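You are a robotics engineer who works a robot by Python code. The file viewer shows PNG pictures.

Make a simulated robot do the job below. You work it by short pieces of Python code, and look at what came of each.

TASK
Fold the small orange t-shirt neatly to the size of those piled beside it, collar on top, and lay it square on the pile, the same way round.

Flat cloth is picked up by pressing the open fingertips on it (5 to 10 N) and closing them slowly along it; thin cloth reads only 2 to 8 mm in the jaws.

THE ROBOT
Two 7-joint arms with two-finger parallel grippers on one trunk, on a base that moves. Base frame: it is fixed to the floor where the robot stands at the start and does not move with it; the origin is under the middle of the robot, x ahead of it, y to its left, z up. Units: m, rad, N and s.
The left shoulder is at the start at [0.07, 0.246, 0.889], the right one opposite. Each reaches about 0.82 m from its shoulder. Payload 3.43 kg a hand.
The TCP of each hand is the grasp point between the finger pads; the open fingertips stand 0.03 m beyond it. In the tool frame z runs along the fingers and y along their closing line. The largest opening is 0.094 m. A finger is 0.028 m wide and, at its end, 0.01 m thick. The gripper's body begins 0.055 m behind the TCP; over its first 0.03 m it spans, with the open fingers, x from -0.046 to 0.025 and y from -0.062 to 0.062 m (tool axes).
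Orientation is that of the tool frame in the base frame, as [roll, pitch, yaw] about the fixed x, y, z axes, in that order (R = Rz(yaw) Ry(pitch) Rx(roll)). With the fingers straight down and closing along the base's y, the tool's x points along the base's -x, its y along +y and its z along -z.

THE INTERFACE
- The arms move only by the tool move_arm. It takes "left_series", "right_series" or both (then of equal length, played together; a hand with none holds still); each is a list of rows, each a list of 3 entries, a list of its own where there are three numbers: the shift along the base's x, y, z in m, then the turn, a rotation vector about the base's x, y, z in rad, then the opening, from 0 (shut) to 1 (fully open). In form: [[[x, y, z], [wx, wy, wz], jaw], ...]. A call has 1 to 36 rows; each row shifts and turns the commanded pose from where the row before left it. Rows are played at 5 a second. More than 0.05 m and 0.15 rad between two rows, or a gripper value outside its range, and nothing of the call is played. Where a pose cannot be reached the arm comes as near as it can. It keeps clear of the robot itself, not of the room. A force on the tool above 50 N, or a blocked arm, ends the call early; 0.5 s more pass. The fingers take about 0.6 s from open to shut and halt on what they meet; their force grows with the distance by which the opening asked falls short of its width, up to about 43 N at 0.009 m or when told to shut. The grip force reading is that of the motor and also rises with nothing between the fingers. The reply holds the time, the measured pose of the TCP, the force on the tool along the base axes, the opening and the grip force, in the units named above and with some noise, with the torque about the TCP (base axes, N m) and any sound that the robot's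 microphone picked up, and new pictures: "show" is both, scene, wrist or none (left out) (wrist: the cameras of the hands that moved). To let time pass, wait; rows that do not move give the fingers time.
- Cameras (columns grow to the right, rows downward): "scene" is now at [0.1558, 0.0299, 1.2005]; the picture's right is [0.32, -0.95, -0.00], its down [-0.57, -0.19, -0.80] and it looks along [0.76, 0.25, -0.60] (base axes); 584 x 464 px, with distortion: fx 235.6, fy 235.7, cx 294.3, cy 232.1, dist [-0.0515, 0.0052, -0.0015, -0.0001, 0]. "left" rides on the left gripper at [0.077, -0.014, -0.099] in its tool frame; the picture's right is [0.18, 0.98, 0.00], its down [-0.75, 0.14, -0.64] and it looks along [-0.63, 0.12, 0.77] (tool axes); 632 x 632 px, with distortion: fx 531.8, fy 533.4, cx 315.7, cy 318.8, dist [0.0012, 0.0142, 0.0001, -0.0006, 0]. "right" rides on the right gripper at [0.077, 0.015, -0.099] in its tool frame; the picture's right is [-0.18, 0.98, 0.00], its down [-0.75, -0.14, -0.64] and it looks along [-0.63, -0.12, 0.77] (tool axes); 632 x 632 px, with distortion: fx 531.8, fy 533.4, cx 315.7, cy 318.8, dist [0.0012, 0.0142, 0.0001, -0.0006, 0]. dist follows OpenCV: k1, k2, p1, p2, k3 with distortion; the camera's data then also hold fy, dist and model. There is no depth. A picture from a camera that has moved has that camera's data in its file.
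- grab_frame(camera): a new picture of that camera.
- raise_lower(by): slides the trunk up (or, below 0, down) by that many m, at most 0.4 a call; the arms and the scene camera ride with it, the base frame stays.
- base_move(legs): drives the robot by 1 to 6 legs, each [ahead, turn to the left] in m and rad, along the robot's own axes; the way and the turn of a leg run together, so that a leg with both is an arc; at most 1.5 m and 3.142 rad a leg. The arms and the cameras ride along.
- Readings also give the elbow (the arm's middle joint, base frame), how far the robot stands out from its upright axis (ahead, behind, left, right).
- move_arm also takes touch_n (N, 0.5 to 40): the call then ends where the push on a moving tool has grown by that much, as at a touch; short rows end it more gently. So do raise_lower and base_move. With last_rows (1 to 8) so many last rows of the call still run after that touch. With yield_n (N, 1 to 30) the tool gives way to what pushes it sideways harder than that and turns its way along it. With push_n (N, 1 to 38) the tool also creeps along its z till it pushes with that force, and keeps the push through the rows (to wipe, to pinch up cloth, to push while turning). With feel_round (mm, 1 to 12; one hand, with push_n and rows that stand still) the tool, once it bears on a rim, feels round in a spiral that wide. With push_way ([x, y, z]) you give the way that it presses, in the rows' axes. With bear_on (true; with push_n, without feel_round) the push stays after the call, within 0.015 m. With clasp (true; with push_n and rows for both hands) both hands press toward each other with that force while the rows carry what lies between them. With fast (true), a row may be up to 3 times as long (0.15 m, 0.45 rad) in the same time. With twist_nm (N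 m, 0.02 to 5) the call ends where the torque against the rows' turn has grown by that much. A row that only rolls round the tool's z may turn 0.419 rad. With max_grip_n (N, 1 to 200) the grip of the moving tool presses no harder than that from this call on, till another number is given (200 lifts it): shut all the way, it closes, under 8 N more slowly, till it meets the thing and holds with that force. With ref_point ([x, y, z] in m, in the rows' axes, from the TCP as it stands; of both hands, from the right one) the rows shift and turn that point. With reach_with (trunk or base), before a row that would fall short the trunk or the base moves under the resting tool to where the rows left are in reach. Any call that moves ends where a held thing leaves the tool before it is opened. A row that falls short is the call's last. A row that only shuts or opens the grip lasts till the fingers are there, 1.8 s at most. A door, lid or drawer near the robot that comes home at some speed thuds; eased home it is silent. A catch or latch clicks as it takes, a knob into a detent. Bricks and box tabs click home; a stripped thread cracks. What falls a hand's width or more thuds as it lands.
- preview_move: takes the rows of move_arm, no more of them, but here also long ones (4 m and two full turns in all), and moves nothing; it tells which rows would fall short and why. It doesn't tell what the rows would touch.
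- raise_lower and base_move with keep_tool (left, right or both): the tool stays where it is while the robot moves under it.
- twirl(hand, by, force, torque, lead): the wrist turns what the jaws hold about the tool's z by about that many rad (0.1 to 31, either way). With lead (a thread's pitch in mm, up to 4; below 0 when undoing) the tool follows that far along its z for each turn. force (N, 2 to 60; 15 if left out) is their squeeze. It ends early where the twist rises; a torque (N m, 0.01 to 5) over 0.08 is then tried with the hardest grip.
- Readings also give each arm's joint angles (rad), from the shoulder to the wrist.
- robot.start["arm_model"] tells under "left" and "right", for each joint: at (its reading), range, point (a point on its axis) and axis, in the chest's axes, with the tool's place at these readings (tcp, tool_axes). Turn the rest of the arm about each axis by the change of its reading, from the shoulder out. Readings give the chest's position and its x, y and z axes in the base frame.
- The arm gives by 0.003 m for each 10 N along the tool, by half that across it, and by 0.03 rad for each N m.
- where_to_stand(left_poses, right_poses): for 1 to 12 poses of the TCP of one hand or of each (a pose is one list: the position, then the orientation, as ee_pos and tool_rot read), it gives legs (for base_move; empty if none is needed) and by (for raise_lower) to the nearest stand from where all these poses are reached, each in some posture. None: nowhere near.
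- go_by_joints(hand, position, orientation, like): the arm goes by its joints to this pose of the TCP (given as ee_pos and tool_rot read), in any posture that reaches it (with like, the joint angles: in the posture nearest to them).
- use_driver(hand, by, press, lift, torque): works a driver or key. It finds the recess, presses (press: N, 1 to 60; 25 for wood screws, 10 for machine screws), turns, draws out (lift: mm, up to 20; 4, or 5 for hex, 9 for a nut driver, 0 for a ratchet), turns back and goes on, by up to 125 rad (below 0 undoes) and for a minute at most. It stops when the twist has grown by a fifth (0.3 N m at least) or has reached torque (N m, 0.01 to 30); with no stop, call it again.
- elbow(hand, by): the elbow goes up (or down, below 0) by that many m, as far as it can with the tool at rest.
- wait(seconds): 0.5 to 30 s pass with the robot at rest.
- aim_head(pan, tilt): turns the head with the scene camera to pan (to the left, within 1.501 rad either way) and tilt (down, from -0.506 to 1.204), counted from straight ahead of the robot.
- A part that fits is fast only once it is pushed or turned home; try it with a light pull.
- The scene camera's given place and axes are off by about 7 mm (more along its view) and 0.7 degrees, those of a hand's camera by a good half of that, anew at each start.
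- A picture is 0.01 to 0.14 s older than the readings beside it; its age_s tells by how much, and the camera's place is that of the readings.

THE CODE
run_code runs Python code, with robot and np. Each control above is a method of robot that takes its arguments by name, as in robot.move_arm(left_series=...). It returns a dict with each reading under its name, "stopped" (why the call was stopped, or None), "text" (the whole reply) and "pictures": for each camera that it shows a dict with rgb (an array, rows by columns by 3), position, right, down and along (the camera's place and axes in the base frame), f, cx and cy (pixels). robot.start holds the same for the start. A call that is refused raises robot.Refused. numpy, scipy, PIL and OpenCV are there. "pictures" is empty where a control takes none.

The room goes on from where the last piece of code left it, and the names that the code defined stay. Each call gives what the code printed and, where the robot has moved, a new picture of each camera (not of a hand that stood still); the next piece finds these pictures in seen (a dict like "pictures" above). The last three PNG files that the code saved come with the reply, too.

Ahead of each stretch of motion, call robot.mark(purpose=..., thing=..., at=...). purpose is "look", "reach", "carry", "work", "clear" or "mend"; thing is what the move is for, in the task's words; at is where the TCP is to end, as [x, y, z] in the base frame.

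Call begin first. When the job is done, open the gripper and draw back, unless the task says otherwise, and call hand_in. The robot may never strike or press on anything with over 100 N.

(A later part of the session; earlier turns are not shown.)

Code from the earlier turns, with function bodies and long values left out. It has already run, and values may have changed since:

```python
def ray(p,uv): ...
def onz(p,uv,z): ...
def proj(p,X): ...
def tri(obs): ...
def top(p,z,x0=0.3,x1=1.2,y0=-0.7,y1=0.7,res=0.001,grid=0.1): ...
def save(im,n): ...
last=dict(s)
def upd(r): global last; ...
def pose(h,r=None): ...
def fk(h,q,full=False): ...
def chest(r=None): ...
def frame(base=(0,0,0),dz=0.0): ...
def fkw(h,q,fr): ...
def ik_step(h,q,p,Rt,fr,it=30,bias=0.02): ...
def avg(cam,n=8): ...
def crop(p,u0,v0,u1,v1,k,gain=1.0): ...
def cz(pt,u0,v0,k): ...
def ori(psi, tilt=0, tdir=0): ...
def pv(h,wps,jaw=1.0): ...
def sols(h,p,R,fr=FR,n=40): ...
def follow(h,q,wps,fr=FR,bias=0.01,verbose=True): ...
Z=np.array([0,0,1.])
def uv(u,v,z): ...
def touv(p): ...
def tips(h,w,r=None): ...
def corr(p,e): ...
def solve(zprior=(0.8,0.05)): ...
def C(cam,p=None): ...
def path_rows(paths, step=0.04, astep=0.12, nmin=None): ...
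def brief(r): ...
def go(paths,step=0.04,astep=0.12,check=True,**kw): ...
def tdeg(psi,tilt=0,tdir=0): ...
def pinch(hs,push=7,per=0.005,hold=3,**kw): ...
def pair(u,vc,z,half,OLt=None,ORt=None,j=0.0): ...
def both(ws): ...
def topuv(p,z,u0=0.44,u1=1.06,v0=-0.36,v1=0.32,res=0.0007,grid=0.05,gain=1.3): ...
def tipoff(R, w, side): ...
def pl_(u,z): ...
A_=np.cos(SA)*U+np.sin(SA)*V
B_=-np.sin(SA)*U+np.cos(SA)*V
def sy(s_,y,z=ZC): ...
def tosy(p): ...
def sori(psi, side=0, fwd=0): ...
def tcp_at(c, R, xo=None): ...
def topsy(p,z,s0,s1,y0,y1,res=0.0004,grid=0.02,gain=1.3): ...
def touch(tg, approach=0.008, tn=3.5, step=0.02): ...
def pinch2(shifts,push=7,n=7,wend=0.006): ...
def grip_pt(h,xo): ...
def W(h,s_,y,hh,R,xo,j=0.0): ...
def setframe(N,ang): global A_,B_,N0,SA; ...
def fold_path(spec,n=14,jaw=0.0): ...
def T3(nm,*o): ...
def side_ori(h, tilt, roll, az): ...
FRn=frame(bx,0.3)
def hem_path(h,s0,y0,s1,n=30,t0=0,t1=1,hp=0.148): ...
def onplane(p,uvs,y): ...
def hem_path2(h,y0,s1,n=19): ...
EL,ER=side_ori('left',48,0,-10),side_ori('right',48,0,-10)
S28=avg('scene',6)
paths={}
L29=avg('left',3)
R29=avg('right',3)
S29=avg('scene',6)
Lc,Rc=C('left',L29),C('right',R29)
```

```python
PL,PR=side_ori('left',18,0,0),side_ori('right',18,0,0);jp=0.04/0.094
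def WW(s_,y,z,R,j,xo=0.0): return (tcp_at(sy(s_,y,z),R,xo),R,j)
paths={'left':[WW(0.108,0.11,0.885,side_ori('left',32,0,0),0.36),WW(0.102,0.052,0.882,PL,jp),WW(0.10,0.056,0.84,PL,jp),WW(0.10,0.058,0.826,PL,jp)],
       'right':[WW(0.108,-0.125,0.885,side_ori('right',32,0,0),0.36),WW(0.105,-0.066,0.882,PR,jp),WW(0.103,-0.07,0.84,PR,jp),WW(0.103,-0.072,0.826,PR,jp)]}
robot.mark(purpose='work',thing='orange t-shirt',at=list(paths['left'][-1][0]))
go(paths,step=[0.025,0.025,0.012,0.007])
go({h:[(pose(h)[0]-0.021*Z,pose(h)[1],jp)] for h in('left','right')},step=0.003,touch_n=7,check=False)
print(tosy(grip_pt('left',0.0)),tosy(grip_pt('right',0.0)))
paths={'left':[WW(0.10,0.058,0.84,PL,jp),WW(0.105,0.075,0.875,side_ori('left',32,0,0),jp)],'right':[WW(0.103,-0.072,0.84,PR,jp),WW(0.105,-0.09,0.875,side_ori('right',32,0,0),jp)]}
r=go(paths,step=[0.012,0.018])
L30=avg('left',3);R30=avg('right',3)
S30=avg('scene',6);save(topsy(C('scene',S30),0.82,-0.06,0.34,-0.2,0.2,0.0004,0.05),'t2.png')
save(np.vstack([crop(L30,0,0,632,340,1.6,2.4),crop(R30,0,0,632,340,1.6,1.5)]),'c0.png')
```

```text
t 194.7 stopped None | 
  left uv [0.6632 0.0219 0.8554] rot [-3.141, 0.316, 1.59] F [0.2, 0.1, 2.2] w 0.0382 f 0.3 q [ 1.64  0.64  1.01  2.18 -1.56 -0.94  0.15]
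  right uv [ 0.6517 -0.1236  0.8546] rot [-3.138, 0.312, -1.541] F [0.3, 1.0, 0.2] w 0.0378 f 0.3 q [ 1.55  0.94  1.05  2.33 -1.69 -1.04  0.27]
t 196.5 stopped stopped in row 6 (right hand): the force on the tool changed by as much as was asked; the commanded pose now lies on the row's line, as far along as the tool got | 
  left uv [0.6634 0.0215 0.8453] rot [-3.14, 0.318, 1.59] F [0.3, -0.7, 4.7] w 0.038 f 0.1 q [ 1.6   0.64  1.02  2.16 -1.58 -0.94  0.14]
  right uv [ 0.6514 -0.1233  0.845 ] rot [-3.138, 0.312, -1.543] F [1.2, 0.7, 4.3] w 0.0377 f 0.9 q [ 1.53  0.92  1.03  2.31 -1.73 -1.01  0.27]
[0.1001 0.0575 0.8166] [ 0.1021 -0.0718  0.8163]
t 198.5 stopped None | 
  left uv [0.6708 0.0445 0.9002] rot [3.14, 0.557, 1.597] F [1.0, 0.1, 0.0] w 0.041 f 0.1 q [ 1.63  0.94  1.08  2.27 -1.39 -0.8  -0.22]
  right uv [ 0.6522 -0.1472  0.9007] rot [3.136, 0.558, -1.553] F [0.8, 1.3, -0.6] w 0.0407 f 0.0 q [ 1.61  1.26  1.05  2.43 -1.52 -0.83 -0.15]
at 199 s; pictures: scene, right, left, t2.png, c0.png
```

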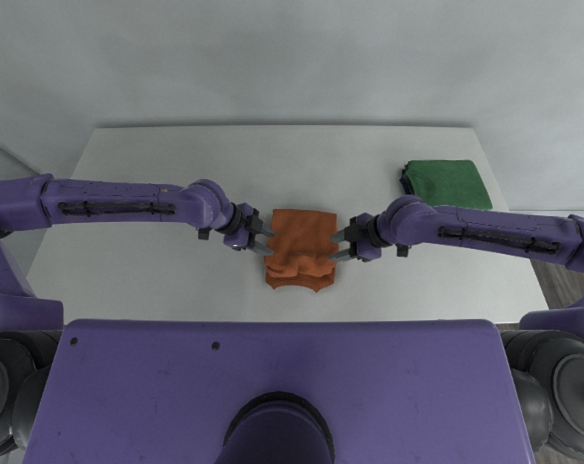

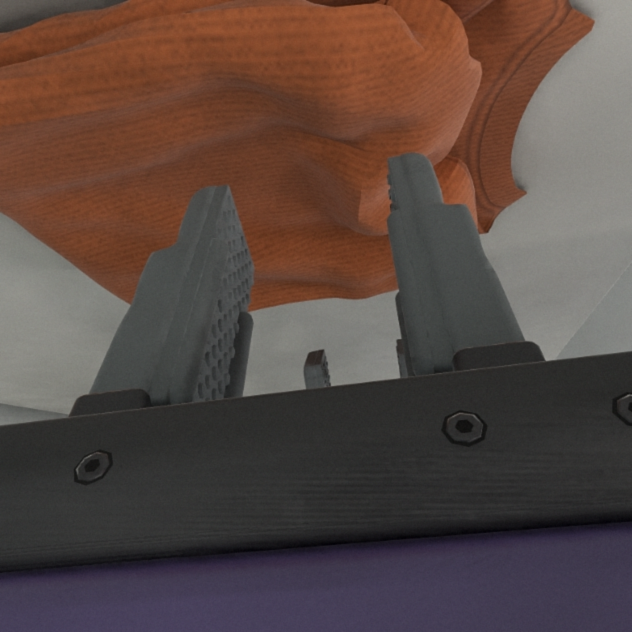

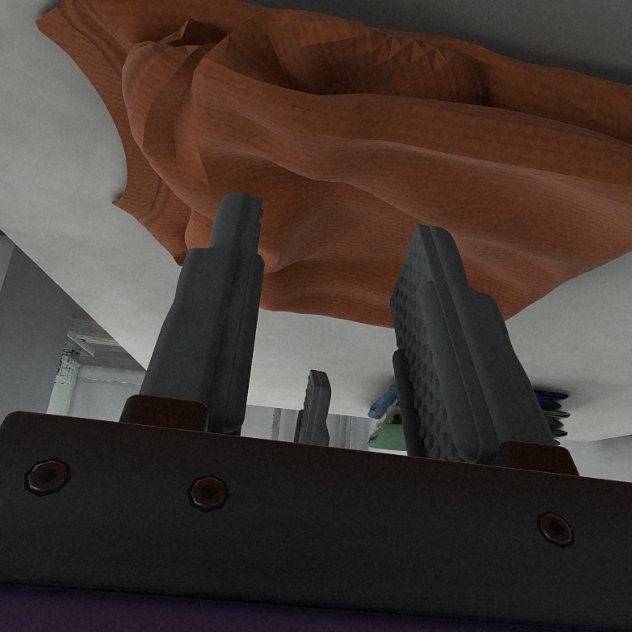

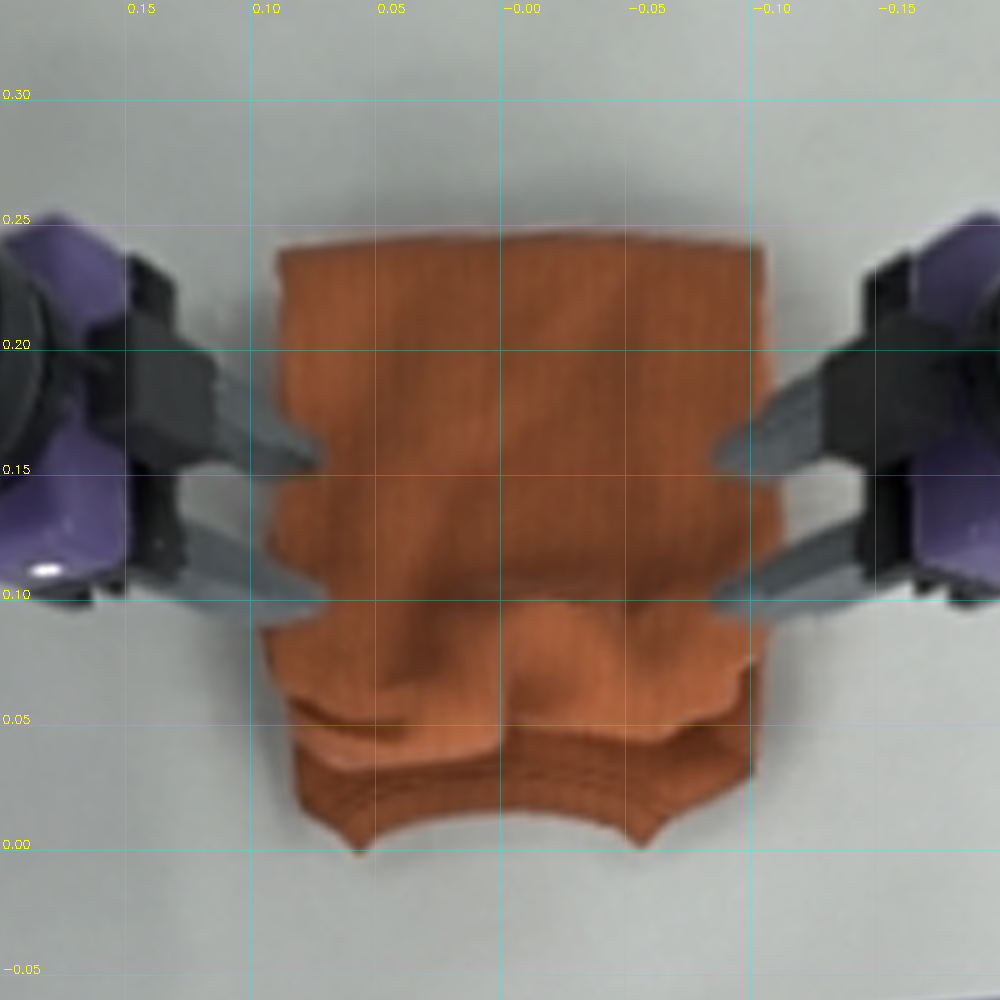

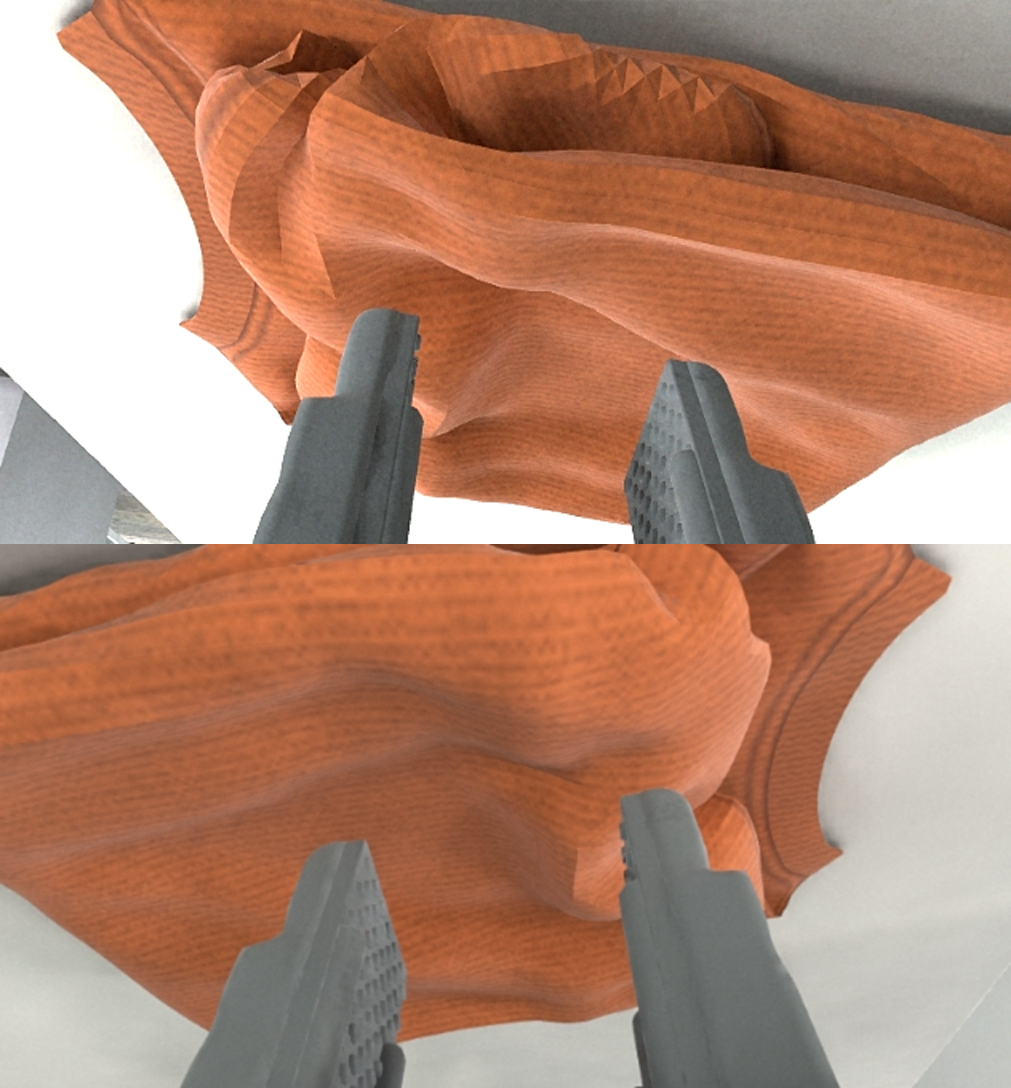

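```python
Lc,Rc,Sc=C('left',L30),C('right',R30),C('scene',S30)
print(tosy(Lc['position']),tosy(Rc['position']))
for y in (-0.11,-0.10,-0.09):print('R edge from L',y,onplane(Lc,[(265,308),(330,317),(390,327),(510,317),(600,265)],y)[:,[0,2]].ravel())
for y in (0.09,0.08,0.07):print('L edge from R',y,onplane(Rc,[(395,291),(355,299),(255,311),(130,305),(10,215)],y)[:,[0,2]].ravel())
for y in (0.09,0.08):print('L edge from L',y,onplane(Lc,[(210,65),(320,97),(460,102),(600,135),(300,12)],y)[:,[0,2]].ravel())
T3('mid bump',(Lc,(268,272)),(Rc,(358,205)))
T3('mid bump',(Lc,(268,272)),(Sc,proj(Sc,sy(0.098,-0.02,0.82))[0]))
```

```text
[0.0855 0.2076 0.9396] [ 0.092  -0.217   0.9464]
R edge from L -0.11 [0.0942 0.8288 0.136  0.8286 0.1758 0.8294 0.2592 0.8101 0.3298 0.7595]
R edge from L -0.1 [0.0939 0.8323 0.1344 0.832  0.1729 0.8329 0.2537 0.8141 0.3222 0.7652]
R edge from L -0.09 [0.0936 0.8358 0.1328 0.8355 0.1701 0.8364 0.2482 0.8182 0.3145 0.7709]
L edge from R 0.09 [0.0805 0.835  0.1052 0.8363 0.1682 0.8345 0.2515 0.8176 0.344  0.7342]
L edge from R 0.08 [0.0809 0.8386 0.1048 0.8399 0.1657 0.8381 0.2463 0.8218 0.3358 0.7411]
L edge from R 0.07 [0.0813 0.8423 0.1043 0.8435 0.1632 0.8418 0.2411 0.826  0.3276 0.748 ]
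L edge from L 0.09 [0.0657 0.833  0.0959 0.8363 0.136  0.8285 0.1794 0.8304 0.0875 0.8083]
L edge from L 0.08 [0.064  0.8239 0.0968 0.8275 0.1403 0.8191 0.1874 0.8211 0.0876 0.7972]
mid bump [ 0.0926 -0.0277  0.8394] [array([3.1, 0.6]), array([ 3.7, -0.8])]
mid bump [ 0.0907 -0.0194  0.8428] [array([-0.4, -0.2]), array([ 0. , -0.1])]
at 199 s; pictures: none, as the robot has not moved
```

```python
PL,PR=side_ori('left',28,0,0),side_ori('right',16,0,0);jp=0.012/0.094
paths={'left':[WW(0.056,0.056,0.865,PL,jp),WW(0.054,0.052,0.835,PL,jp),WW(0.053,0.052,0.824,PL,jp)],
       'right':[WW(0.08,-0.026,0.865,PR,jp),WW(0.078,-0.02,0.835,PR,jp),WW(0.076,-0.02,0.824,PR,jp)]}
robot.mark(purpose='work',thing='orange t-shirt',at=list(paths['right'][-1][0]))
go(paths,step=[0.018,0.012,0.006])
go({h:[(pose(h)[0]-0.021*Z,pose(h)[1],jp)] for h in('left','right')},step=0.003,touch_n=7,check=False)
print(tosy(grip_pt('left',0.0)),tosy(grip_pt('right',0.0)))
GS=sori(-90,0,-28);wS=0.055
def scoop_tcp(s_,y,z,w,R=GS): return sy(s_,y,z)-tipoff(R,w,A_)
pre_r=scoop_tcp(0.255,-0.009,0.85,wS)
paths={'left':[WW(0.053,0.054,0.855,PL,jp),WW(0.10,0.15,0.885,side_ori('left',36,0,0),0.3),WW(0.15,0.22,0.90,side_ori('left',40,0,0),0.4)],
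       'right':[WW(0.077,-0.02,0.855,PR,jp),WW(0.17,-0.014,0.875,sori(-90,6,-14),0.4),(pre_r,GS,wS/0.094)]}
robot.mark(purpose='reach',thing='orange t-shirt',at=list(pre_r))
r=go(paths,step=[0.015,0.03,0.025])
L31=avg('left',3);R31=avg('right',3)
S31=avg('scene',6);save(topsy(C('scene',S31),0.82,-0.06,0.34,-0.2,0.2,0.0004,0.05),'t2.png')
```

```text
t 201.0 stopped None | 
  left uv [0.6158 0.0247 0.8512] rot [-3.138, 0.487, 1.59] F [0.9, 0.0, 1.4] w 0.0121 f 0.0 q [ 1.52  0.8   1.    2.33 -1.8  -0.8   0.15]
  right uv [ 0.6311 -0.0688  0.8527] rot [3.142, 0.279, -1.55] F [0.3, 0.8, 0.5] w 0.0118 f 0.1 q [ 1.54  0.69  1.06  2.3  -1.74 -1.09  0.55]
t 202.9 stopped stopped in row 7 (left hand): the force on the tool changed by as much as was asked; the commanded pose now lies on the row's line, as far along as the tool got | 
  left uv [0.6158 0.0251 0.841 ] rot [-3.14, 0.489, 1.592] F [1.3, 0.9, 4.4] w 0.0122 f 0.7 q [ 1.5   0.79  0.99  2.31 -1.83 -0.78  0.15]
  right uv [ 0.6305 -0.0687  0.8413] rot [-3.14, 0.279, -1.546] F [0.6, 1.0, 2.2] w 0.0118 f 0.6 q [ 1.52  0.67  1.04  2.28 -1.78 -1.07  0.55]
[0.0524 0.0524 0.814 ] [ 0.0761 -0.0202  0.8123]
t 205.8 stopped None | 
  left uv [0.7295 0.1866 0.9235] rot [3.136, 0.7, 1.585] F [0.6, 0.7, 0.3] w 0.0378 f 0.0 q [ 1.67  1.34  1.09  2.06 -0.74 -1.04 -1.  ]
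  right uv [ 0.7999 -0.0669  0.8886] rot [2.656, 0.003, -1.552] F [0.7, -0.3, 0.4] w 0.055 f 0.0 q [ 1.56  0.26  1.19  1.24 -0.49 -1.76 -0.07]
at 206 s; pictures: scene, right, left, t2.png
```

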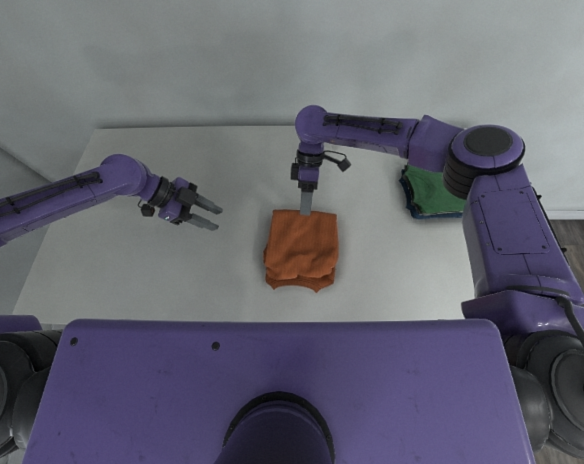

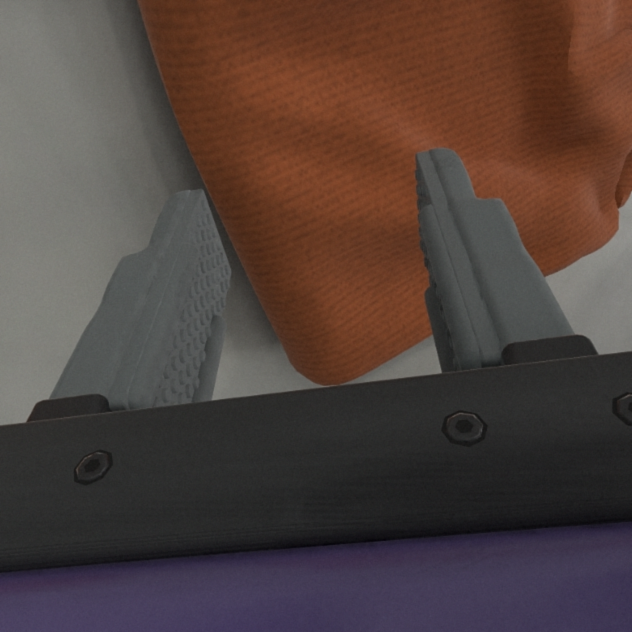

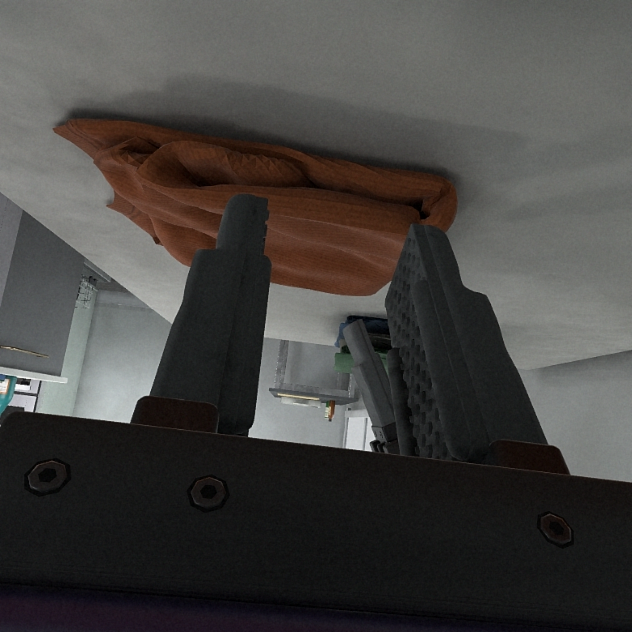

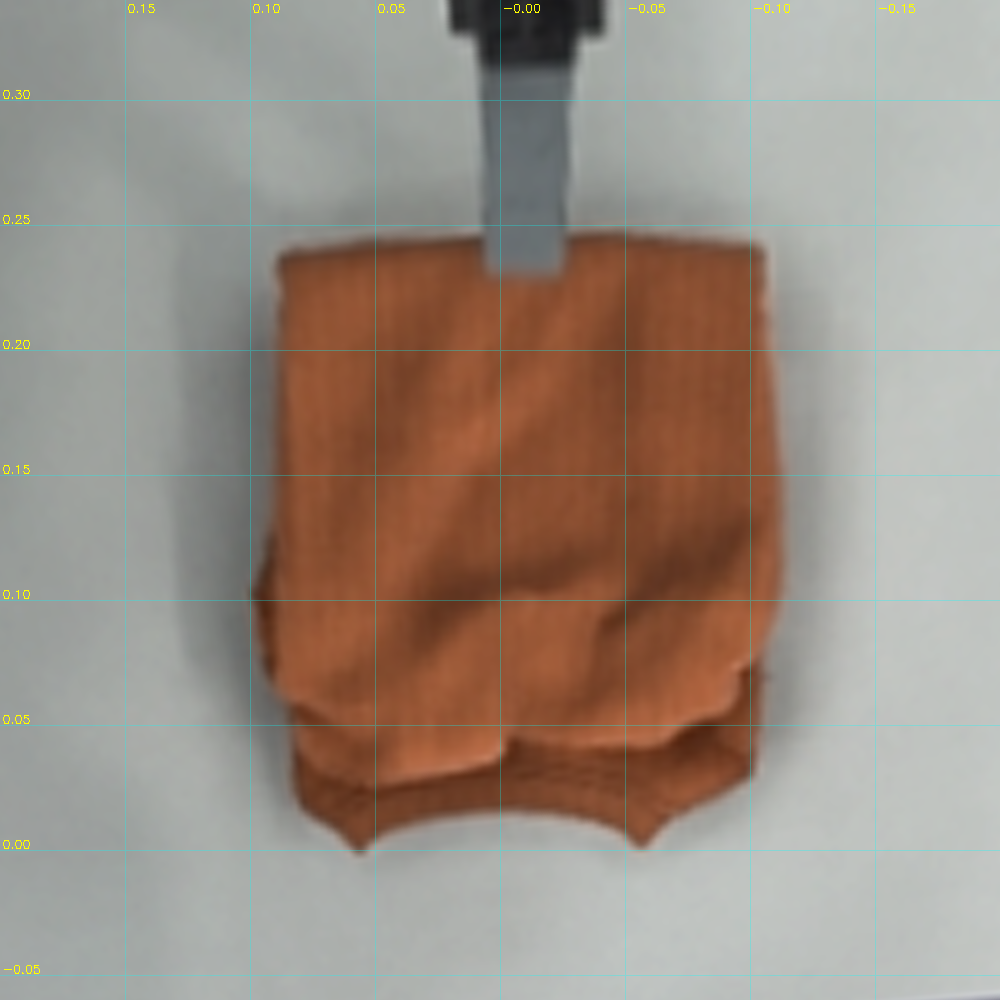

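```python
PANG=2.3
def pori(tilt=0,dyaw=0): # closing along the pile's long axis, camera on the far side; tilt>0: fingers point toward the collar end
    return tdeg(PANG+dyaw,tilt,90+PANG+dyaw)
def TT(p,R): return np.array(p)-R.apply([0,0,0.03])
w=[('pinch',scoop_tcp(0.247,-0.009,0.806,0.0),GS),('l1',TT(sy(0.16,-0.009,0.90),sori(-90,0,-15)),sori(-90,0,-15)),('l2',TT(sy(0.06,-0.009,1.02),sori(-90)),sori(-90)),('l3',TT(sy(0.05,-0.009,1.07),sori(-90)),sori(-90)),
   ('mid',TT(uv(0.73,-0.18,1.10),tdeg(-45)),tdeg(-45)),('over',TT(uv(0.868,-0.36,1.11),pori()),pori()),('lay',TT(uv(0.874,-0.5,1.0),pori(10)),pori(10)),('end',TT(uv(0.879,-0.63,0.875),pori()),pori()),('brush',TT(uv(0.879,-0.675,0.878),pori(-12)),pori(-12))]
follow('right',last['right_joint angles'],w,FRn)
print(pv('right',[(p,R) for _,p,R in w],0.0))
w[-2]=('end',TT(uv(0.879,-0.63,0.875),pori(8)),pori(8));print(pv('right',[(p,R) for _,p,R in w],0.0))
Rc=C('right',R31)
print(onplane(Rc,[(140,0),(205,185),(290,362)],-0.009)[1],tosy(onz(Rc,[(140,0),(205,185),(290,362)],0.812)))
```

```text
r pinch    [ 1.46  0.23  1.17  1.15 -0.57 -1.7  -0.15] el [ 0.73 -0.22  1.14] err 0.000 marg 0.64
r l1       [ 1.79  0.46  1.15  1.89 -0.79 -1.47  0.23] el [ 0.72 -0.28  1.23] err 0.000 marg 0.62
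r l2       [ 2.2   0.48  1.31  2.35 -0.71 -1.47  0.68] el [ 0.68 -0.29  1.34] err 0.000 marg 0.16
r l3       [ 2.3   0.5   1.4   2.33 -0.51 -1.56  0.67] el [ 0.66 -0.3   1.36] err 0.000 marg 0.17
r mid      [ 2.06  0.95  1.49  2.15 -0.47 -2.06 -0.45] el [ 0.64 -0.41  1.27] err 0.000 marg 0.19
r over     [ 1.81  1.05  1.67  1.57 -0.56 -2.38 -1.75] el [ 0.63 -0.43  1.23] err 0.000 marg 0.40
r lay      [ 1.5   1.22  1.77  1.27 -0.76 -2.06 -2.42] el [ 0.6  -0.46  1.18] err 0.000 marg 0.53
r end      [ 1.3   1.08  1.73  0.79 -1.09 -1.7  -2.97] el [ 0.63 -0.43  1.15] err 0.000 marg 0.04
r brush    [ 1.33  1.09  1.68  0.81 -1.3  -1.59 -2.96] el [ 0.63 -0.44  1.15] err 0.000 marg 0.04
every row is in reach
right hand would fall short: row 8, 9 (row 8: joint 7 at its end (1 is at the shoulder); short by 0.02 m and 0.0 rad; another posture of the arm reaches the last pose; with reach_with the robot looks for a place from which the rows are in reach)
[ 0.248  -0.009   0.8145] [[ 0.2477 -0.0626  0.812 ]
 [ 0.2476 -0.0079  0.812 ]
 [ 0.2374  0.0838  0.812 ]]
at 206 s; pictures: scene
```

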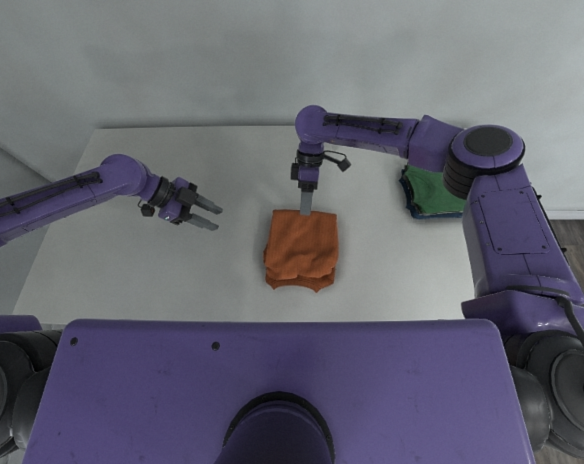

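```python
yg=-0.009
robot.mark(purpose='reach',thing='orange t-shirt',at=list(scoop_tcp(0.243,yg,0.8068,0.0)))
go({'right':[(scoop_tcp(0.257,yg,0.82,wS),GS,wS/0.094),(scoop_tcp(0.253,yg,0.8072,wS),GS,wS/0.094),(scoop_tcp(0.244,yg,0.8068,wS),GS,wS/0.094)]},step=[0.012,0.005,0.004])
ws=np.linspace(wS,0.007,11)[1:]
r=go({'right':[(scoop_tcp(0.244-0.004*(k+1)/10,yg,0.8068,w_),GS,w_/0.094) for k,w_ in enumerate(ws)]+[(scoop_tcp(0.24,yg,0.8068,0.004),GS,0.0)]},step=0.02)
r=upd(robot.wait(seconds=0.6));brief(r)
S32=avg('scene',4);save(topsy(C('scene',S32),0.82,-0.06,0.34,-0.2,0.2,0.0004,0.05),'t2.png')
L32=avg('left',2);save(crop(L32,30,100,500,380,2,2.2),'c0.png')
```

```text
t 208.1 stopped None | 
  left uv [0.7298 0.1868 0.923 ] rot [3.138, 0.7, 1.585] F [0.7, 0.8, 0.5] w 0.0378 f 0.0 q [ 1.67  1.34  1.09  2.06 -0.74 -1.04 -1.  ]
  right uv [ 0.79   -0.0659  0.8461] rot [2.653, -0.003, -1.552] F [0.0, 0.1, 0.7] w 0.055 f 0.0 q [ 1.47  0.24  1.18  1.21 -0.57 -1.7  -0.11]
t 210.6 stopped None | 
  left uv [0.7294 0.1869 0.9231] rot [3.138, 0.7, 1.585] F [0.5, 0.8, 0.5] w 0.0378 f 0.1 q [ 1.67  1.34  1.09  2.06 -0.74 -1.04 -1.  ]
  right uv [ 0.8074 -0.0672  0.8353] rot [2.648, -0.003, -1.552] F [-1.2, -0.2, 3.6] w 0.0082 f 7.1 q [ 1.44  0.19  1.18  1.08 -0.54 -1.74 -0.17]
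t 211.2 stopped None | 
  left uv [0.7294 0.1868 0.9232] rot [3.138, 0.7, 1.585] F [0.7, 0.9, 0.4] w 0.0378 f 0.2 q [ 1.67  1.34  1.09  2.06 -0.74 -1.04 -1.  ]
  right uv [ 0.8074 -0.0671  0.8352] rot [2.646, -0.002, -1.552] F [-1.2, -0.2, 3.9] w 0.0082 f 7.1 q [ 1.44  0.19  1.18  1.07 -0.54 -1.74 -0.17]
at 211 s; pictures: scene, right, t2.png, c0.png
```

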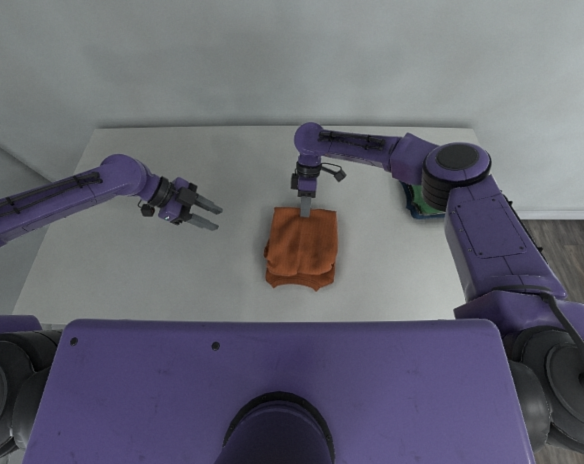

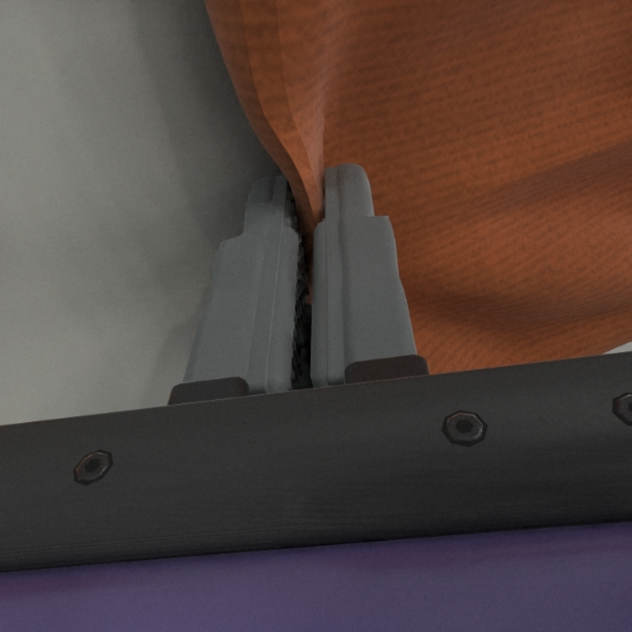

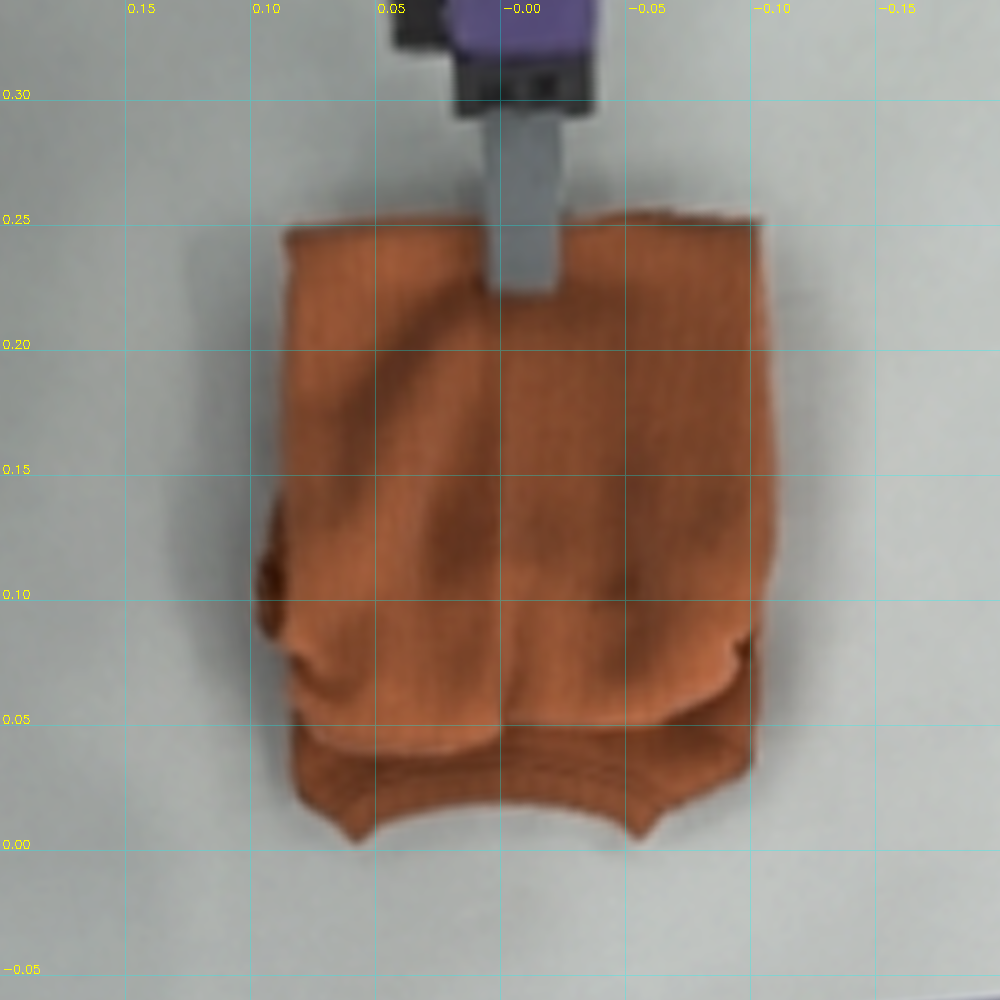

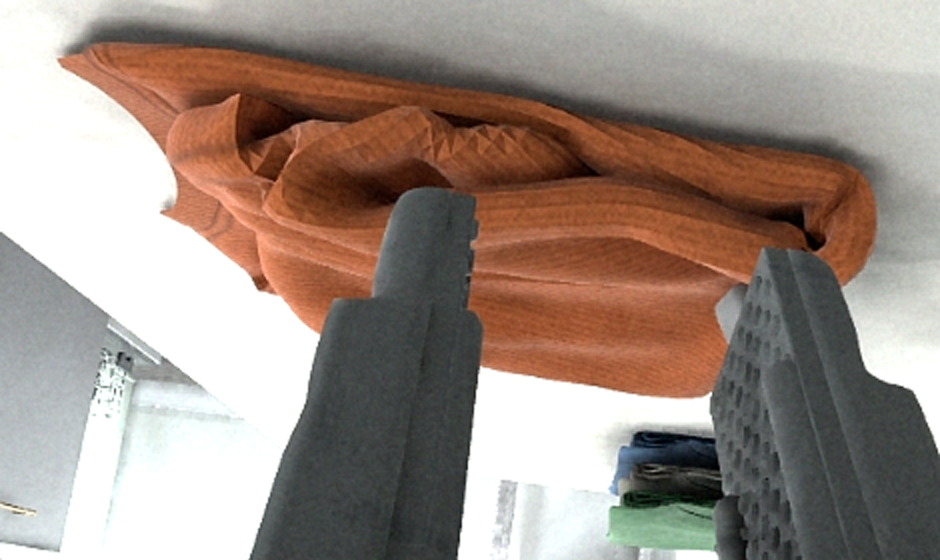

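```python
def TW(p,R,j=0.0): return (TT(p,R),R,j)
paths={'right':[TW(sy(0.238,yg,0.812),GS),TW(sy(0.205,yg,0.862),sori(-90,0,-26)),TW(sy(0.14,yg,0.945),sori(-90,0,-17)),TW(sy(0.085,yg,1.015),sori(-90,0,-6)),TW(sy(0.075,yg,1.07),sori(-90,0,0))]}
robot.mark(purpose='carry',thing='orange t-shirt',at=list(paths['right'][-1][0]))
r=go(paths,step=[0.002,0.015,0.02,0.02,0.014])
L33=avg('left',2);S33=avg('scene',3);save(crop(S33,230,160,390,320,6,1.4),'c0.png');save(np.ascontiguousarray(crop(L33,0,100,632,440,1.6,2.2)[::-1,::-1]),'c1.png')
```

```text
t 216.6 stopped None | 
  left uv [0.7298 0.1868 0.923 ] rot [3.138, 0.7, 1.585] F [0.5, 1.1, 1.1] w 0.0378 f 0.0 q [ 1.67  1.34  1.09  2.07 -0.74 -1.04 -1.  ]
  right uv [ 0.631  -0.0508  1.0986] rot [-3.136, 0.002, -1.546] F [1.5, 0.9, -1.5] w 0.0074 f 4.6 q [ 2.24  0.5   1.36  2.22 -0.55 -1.6   0.59]
at 217 s; pictures: scene, right, c0.png, c1.png
```

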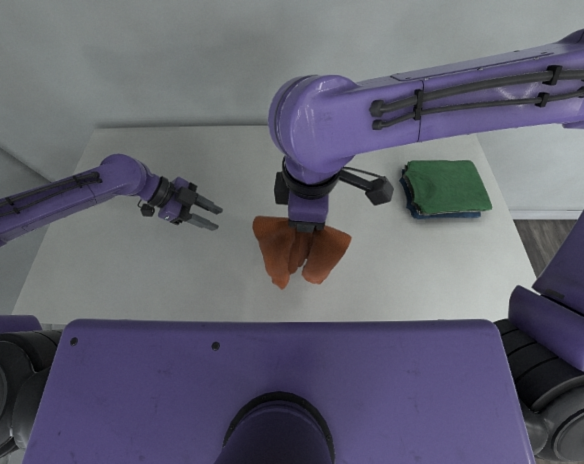

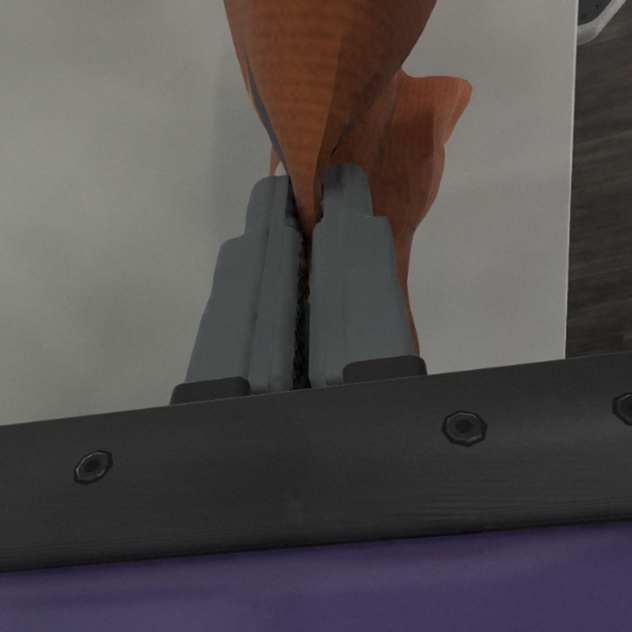

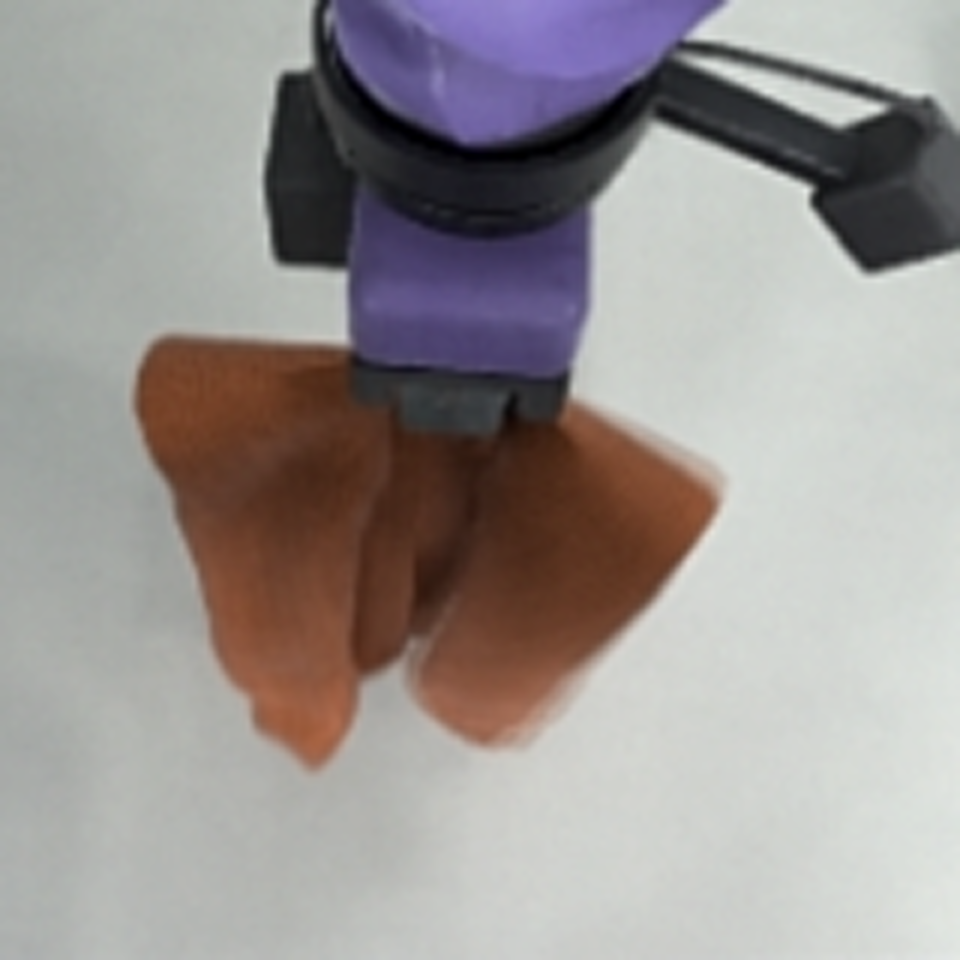

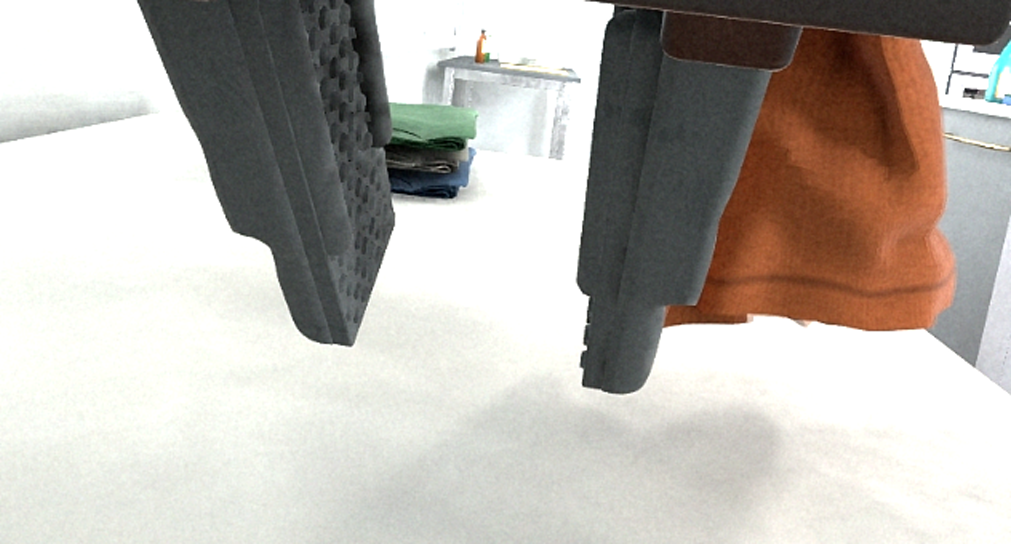

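```python
print(tosy(C('left',L33)['position']),onplane(C('left',L33),[(50,235),(150,238),(210,236)],0.03))
def tw(u,v,z,psi,fwd,j=0.0):
    R=tdeg(psi,fwd,0);return (TT(uv(u,v,z),R),R,j)
paths={'right':[tw(0.585,-0.035,1.062,-92,-12),tw(0.59,-0.025,1.035,-90,-15),tw(0.63,-0.02,0.995,-90,-19),tw(0.70,-0.02,0.925,-90,-24)]}
robot.mark(purpose='mend',thing='orange t-shirt',at=list(tw(0.81,-0.02,0.81,-90,-28)[0]))
r=go(paths,step=[0.013,0.01,0.015,0.017])
L34=avg('left',2);S34=avg('scene',3);save(crop(S34,220,160,380,320,6,1.4),'c0.png');save(np.ascontiguousarray(crop(L34,0,60,632,440,1.6,2.2)[::-1,::-1]),'c1.png')
```

```text
[0.1317 0.3594 0.9451] [[0.0029 0.03   0.8547]
 [0.061  0.03   0.8471]
 [0.097  0.03   0.8399]]
t 221.4 stopped None | 
  left uv [0.7296 0.1868 0.9231] rot [3.138, 0.7, 1.585] F [0.3, 1.2, 0.8] w 0.0378 f 0.1 q [ 1.67  1.34  1.09  2.07 -0.74 -1.04 -1.  ]
  right uv [ 0.7131 -0.0199  0.9523] rot [2.723, -0.002, -1.456] F [-0.6, -0.3, 0.3] w 0.0074 f 4.2 q [ 1.74  0.28  1.22  1.65 -0.52 -1.66  0.14]
at 222 s; pictures: scene, right, c0.png, c1.png
```

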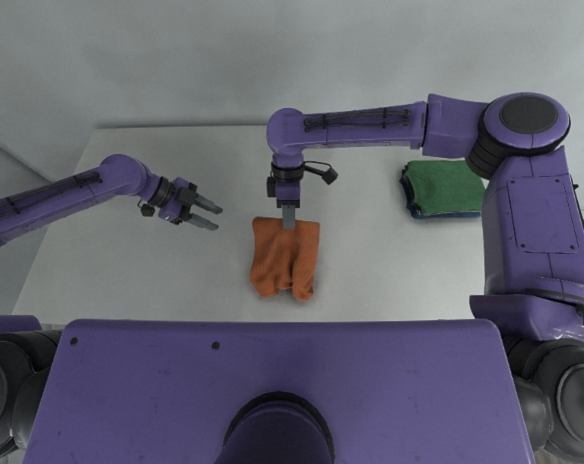

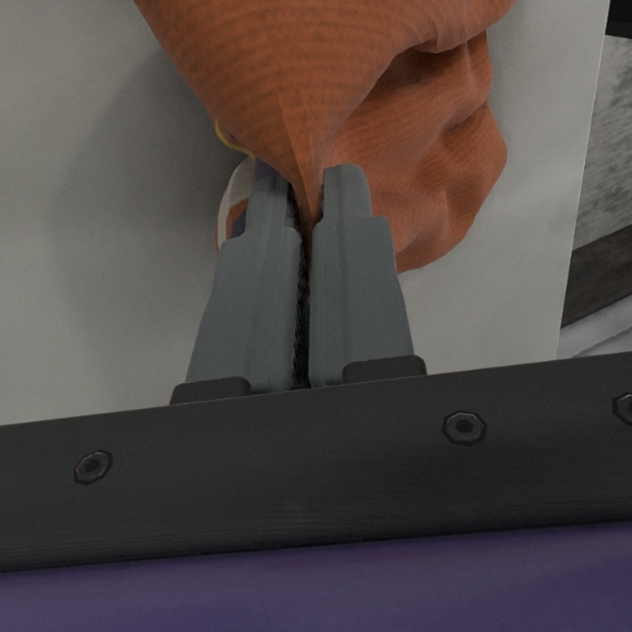

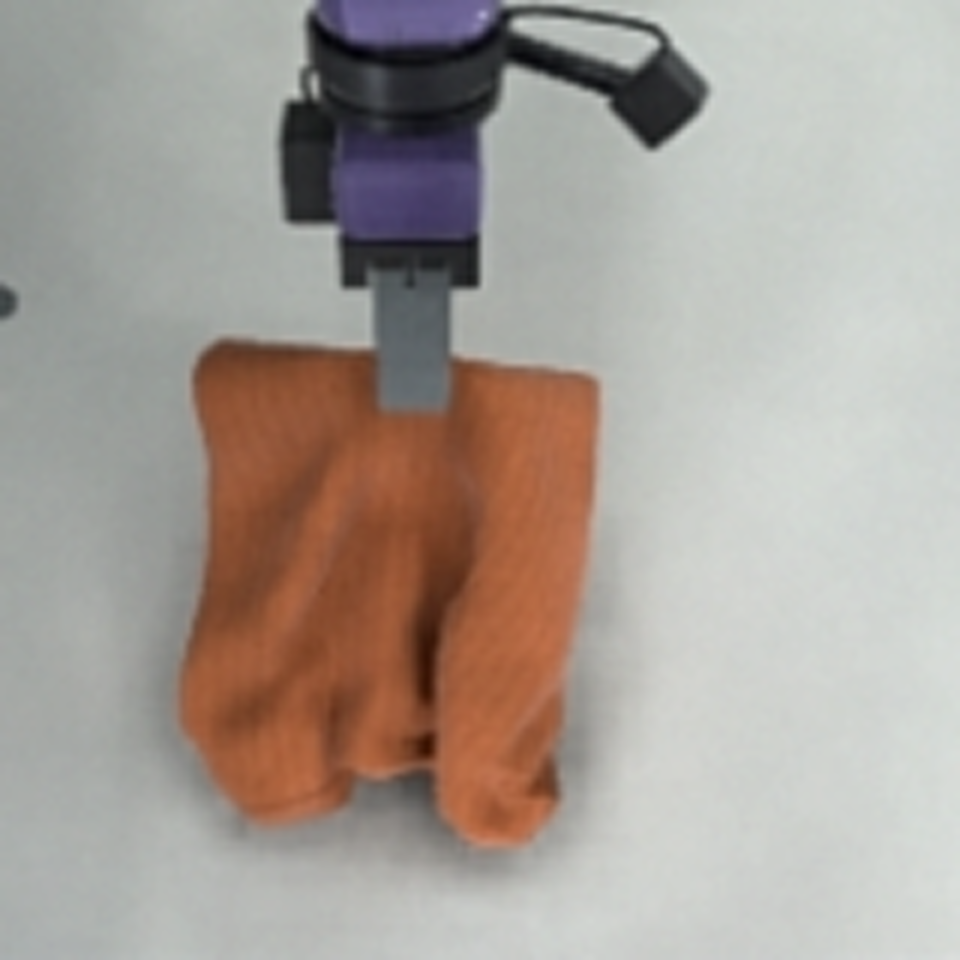

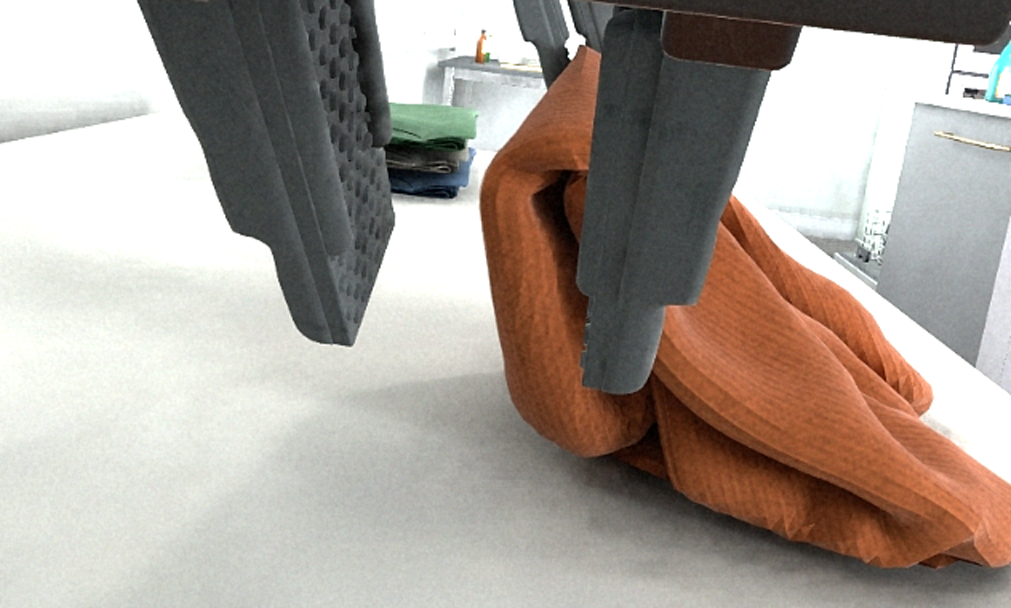

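```python
paths={'right':[tw(0.76,-0.02,0.875,-90,-27),tw(0.805,-0.02,0.83,-90,-28),tw(0.822,-0.02,0.812,-90,-28)]}
r=go(paths,step=[0.016,0.014,0.009])
L35=avg('left',2);S35=avg('scene',6);save(topuv(C('scene',S35),0.815,0.5,0.9,-0.22,0.18,0.0004,0.05),'t2.png');save(np.ascontiguousarray(crop(L35,0,60,632,440,1.6,2.2)[::-1,::-1]),'c1.png')
```

```text
t 224.8 stopped None | 
  left uv [0.7297 0.1868 0.9231] rot [3.138, 0.7, 1.585] F [0.0, 0.5, 1.1] w 0.0378 f 0.0 q [ 1.68  1.34  1.1   2.07 -0.74 -1.05 -1.  ]
  right uv [ 0.8357 -0.0189  0.8395] rot [2.649, 0.003, -1.452] F [-0.6, -0.2, 1.9] w 0.0074 f 4.5 q [ 1.39 -0.1   1.16  0.66 -0.43 -1.9  -0.28]
at 225 s; pictures: scene, right, t2.png, c1.png
```

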